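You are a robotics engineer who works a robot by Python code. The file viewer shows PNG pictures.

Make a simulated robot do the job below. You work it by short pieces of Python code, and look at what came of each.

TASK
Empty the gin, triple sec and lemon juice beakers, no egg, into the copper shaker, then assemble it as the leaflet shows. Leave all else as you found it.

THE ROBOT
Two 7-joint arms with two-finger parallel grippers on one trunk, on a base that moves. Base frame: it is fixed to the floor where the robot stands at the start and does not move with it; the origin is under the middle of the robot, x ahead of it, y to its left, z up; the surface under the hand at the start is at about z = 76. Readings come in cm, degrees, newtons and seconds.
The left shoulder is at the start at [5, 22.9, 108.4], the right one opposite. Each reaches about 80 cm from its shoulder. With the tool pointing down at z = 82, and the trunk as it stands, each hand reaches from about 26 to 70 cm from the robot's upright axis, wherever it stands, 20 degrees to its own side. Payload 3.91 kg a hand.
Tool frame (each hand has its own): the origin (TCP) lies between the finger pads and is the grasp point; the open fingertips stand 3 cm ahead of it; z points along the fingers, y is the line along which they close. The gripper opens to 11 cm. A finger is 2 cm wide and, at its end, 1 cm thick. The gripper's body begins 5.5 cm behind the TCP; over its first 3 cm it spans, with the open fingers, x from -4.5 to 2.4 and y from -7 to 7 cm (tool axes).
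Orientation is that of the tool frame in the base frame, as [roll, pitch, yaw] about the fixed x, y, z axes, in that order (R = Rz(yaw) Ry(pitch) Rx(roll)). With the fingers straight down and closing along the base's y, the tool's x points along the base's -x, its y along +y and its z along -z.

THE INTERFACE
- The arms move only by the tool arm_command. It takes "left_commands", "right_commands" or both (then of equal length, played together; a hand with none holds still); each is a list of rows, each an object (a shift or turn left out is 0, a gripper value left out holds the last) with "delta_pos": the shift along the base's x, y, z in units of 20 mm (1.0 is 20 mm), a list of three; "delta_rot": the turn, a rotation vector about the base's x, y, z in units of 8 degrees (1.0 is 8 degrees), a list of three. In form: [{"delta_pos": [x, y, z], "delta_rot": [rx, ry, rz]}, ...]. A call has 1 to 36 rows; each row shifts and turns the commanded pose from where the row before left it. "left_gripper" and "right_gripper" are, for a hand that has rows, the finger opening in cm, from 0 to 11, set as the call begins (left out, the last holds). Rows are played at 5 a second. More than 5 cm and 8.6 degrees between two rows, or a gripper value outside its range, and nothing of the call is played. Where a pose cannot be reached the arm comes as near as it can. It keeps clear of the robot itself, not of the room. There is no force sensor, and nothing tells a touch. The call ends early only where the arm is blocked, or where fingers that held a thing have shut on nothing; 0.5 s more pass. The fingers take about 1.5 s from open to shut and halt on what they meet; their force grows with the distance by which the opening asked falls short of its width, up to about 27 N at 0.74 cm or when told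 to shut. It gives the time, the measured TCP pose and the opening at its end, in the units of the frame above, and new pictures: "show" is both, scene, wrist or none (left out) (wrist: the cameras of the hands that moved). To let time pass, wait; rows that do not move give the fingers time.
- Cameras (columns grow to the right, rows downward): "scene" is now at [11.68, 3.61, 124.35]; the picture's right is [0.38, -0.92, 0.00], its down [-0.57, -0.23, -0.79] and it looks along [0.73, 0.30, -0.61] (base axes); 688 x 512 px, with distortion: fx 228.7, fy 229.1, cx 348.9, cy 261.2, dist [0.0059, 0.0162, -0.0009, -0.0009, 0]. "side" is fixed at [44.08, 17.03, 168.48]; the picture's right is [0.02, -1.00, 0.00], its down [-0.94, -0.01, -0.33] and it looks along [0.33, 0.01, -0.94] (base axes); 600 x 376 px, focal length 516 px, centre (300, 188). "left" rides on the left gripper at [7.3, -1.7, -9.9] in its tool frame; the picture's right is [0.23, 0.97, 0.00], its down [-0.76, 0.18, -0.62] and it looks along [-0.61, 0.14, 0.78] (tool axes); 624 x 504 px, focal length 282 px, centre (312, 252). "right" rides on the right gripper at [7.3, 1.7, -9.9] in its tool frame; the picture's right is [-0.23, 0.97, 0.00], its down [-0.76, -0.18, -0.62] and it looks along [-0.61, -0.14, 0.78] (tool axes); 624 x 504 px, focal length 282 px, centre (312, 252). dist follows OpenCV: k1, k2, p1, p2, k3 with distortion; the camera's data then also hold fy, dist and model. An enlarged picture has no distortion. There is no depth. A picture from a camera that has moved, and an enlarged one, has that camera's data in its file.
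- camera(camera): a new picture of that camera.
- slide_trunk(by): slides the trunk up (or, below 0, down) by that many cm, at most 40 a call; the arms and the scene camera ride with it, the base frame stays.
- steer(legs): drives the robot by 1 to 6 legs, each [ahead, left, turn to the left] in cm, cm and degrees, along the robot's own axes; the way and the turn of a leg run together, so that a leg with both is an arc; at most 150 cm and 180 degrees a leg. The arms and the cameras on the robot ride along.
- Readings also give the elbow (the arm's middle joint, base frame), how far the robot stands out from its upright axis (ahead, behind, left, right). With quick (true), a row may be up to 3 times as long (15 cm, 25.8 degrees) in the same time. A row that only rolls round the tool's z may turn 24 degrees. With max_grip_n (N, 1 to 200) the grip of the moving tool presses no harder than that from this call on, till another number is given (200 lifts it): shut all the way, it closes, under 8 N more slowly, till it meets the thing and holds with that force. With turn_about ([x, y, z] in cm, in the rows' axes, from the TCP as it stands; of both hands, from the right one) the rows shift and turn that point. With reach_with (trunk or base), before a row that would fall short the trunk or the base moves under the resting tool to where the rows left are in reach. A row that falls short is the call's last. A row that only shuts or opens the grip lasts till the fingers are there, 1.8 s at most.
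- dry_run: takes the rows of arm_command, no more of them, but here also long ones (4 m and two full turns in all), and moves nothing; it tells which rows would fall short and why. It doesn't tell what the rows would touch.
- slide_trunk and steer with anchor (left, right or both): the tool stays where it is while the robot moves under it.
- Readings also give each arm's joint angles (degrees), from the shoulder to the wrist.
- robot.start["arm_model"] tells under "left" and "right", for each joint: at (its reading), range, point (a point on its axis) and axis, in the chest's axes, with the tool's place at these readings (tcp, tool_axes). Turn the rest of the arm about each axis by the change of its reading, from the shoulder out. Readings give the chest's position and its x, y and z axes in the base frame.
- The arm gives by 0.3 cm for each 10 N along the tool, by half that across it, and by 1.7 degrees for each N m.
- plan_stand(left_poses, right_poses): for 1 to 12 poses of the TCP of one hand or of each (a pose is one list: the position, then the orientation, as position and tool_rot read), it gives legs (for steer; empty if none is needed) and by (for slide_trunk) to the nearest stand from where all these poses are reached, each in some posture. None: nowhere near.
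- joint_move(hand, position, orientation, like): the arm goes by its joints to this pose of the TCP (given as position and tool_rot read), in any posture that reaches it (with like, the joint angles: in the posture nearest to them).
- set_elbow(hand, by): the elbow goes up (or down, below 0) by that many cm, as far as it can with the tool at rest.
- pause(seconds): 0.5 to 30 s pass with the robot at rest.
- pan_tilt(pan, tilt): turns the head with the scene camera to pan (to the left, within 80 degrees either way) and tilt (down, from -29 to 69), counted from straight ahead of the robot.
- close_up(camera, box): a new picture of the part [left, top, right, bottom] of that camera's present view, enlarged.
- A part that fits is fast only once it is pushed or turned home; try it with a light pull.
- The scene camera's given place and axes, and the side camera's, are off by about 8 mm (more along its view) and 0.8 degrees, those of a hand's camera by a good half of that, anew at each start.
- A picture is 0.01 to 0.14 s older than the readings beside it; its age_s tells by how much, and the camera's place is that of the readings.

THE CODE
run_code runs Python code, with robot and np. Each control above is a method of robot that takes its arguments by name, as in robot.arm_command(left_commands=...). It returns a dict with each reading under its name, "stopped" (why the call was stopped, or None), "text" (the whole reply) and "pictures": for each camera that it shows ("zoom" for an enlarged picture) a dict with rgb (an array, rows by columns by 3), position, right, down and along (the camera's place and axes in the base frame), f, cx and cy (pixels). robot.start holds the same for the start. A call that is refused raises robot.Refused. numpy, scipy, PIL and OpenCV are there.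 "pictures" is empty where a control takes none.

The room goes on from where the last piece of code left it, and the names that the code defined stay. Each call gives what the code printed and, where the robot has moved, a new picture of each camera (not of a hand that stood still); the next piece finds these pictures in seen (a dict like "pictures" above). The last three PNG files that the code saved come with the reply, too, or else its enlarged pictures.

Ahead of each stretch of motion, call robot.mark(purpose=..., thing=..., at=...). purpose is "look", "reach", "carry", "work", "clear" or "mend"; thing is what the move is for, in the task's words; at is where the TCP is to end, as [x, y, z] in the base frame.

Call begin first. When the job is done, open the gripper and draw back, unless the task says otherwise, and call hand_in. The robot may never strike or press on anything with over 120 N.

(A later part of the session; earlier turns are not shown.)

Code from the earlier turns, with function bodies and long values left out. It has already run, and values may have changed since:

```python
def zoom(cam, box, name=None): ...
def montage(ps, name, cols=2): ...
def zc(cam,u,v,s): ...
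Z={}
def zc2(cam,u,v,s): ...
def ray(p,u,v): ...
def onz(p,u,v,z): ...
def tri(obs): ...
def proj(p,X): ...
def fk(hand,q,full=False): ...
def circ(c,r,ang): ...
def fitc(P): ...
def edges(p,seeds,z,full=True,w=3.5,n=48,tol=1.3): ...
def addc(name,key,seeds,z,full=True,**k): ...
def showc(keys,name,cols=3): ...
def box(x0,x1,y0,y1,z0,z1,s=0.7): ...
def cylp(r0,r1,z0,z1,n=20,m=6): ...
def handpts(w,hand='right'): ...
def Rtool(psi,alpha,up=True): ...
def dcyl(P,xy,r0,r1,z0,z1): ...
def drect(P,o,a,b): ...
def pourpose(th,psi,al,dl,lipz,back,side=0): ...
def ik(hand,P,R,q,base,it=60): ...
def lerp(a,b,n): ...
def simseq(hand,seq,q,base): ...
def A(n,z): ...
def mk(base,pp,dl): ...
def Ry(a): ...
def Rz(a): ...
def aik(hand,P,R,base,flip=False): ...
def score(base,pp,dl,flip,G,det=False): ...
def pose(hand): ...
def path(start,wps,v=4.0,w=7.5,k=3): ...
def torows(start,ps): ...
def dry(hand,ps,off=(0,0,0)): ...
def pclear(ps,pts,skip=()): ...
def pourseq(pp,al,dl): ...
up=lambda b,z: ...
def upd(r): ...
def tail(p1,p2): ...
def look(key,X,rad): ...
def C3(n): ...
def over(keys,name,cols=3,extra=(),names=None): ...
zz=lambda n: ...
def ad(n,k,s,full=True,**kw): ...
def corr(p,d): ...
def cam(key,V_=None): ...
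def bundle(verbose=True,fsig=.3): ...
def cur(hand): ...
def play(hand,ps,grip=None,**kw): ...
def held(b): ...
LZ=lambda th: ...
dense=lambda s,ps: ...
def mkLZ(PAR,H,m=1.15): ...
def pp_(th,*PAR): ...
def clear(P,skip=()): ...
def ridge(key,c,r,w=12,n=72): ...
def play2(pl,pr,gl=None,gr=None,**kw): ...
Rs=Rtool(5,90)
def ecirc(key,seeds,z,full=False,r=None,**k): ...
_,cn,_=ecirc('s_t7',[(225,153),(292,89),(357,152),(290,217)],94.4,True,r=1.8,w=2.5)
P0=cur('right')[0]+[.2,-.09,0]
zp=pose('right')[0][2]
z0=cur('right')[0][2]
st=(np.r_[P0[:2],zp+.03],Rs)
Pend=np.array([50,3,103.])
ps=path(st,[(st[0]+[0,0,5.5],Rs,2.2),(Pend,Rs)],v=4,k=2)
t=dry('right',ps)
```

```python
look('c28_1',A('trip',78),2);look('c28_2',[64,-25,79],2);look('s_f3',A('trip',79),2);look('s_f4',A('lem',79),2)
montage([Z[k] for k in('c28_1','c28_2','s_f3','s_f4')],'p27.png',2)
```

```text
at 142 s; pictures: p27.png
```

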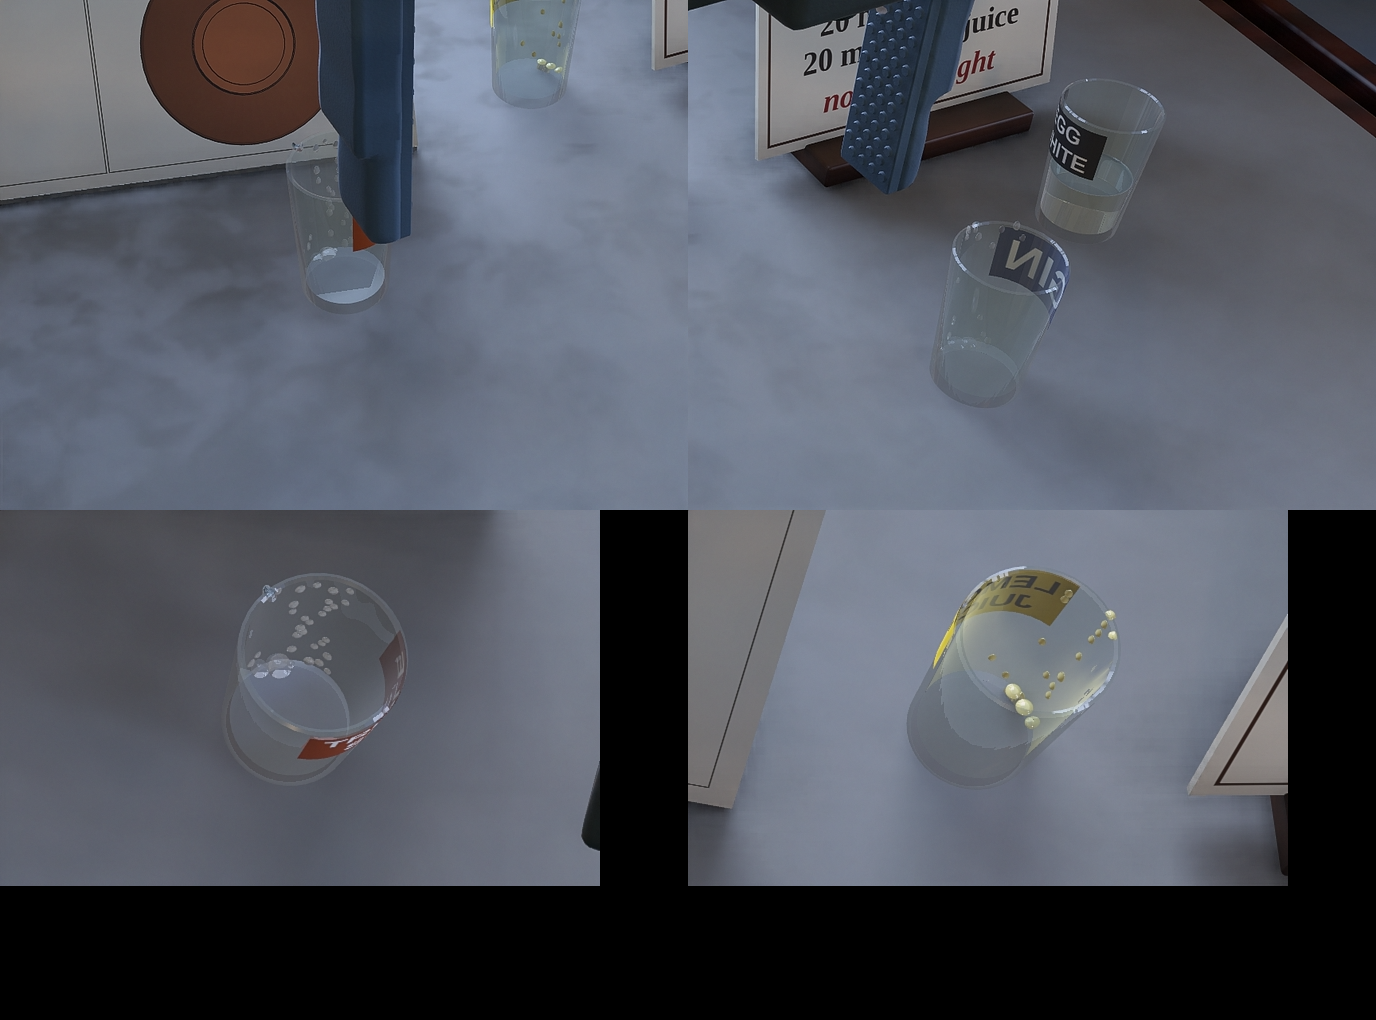

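Request:
hand_in()

```text
Handed in.
```

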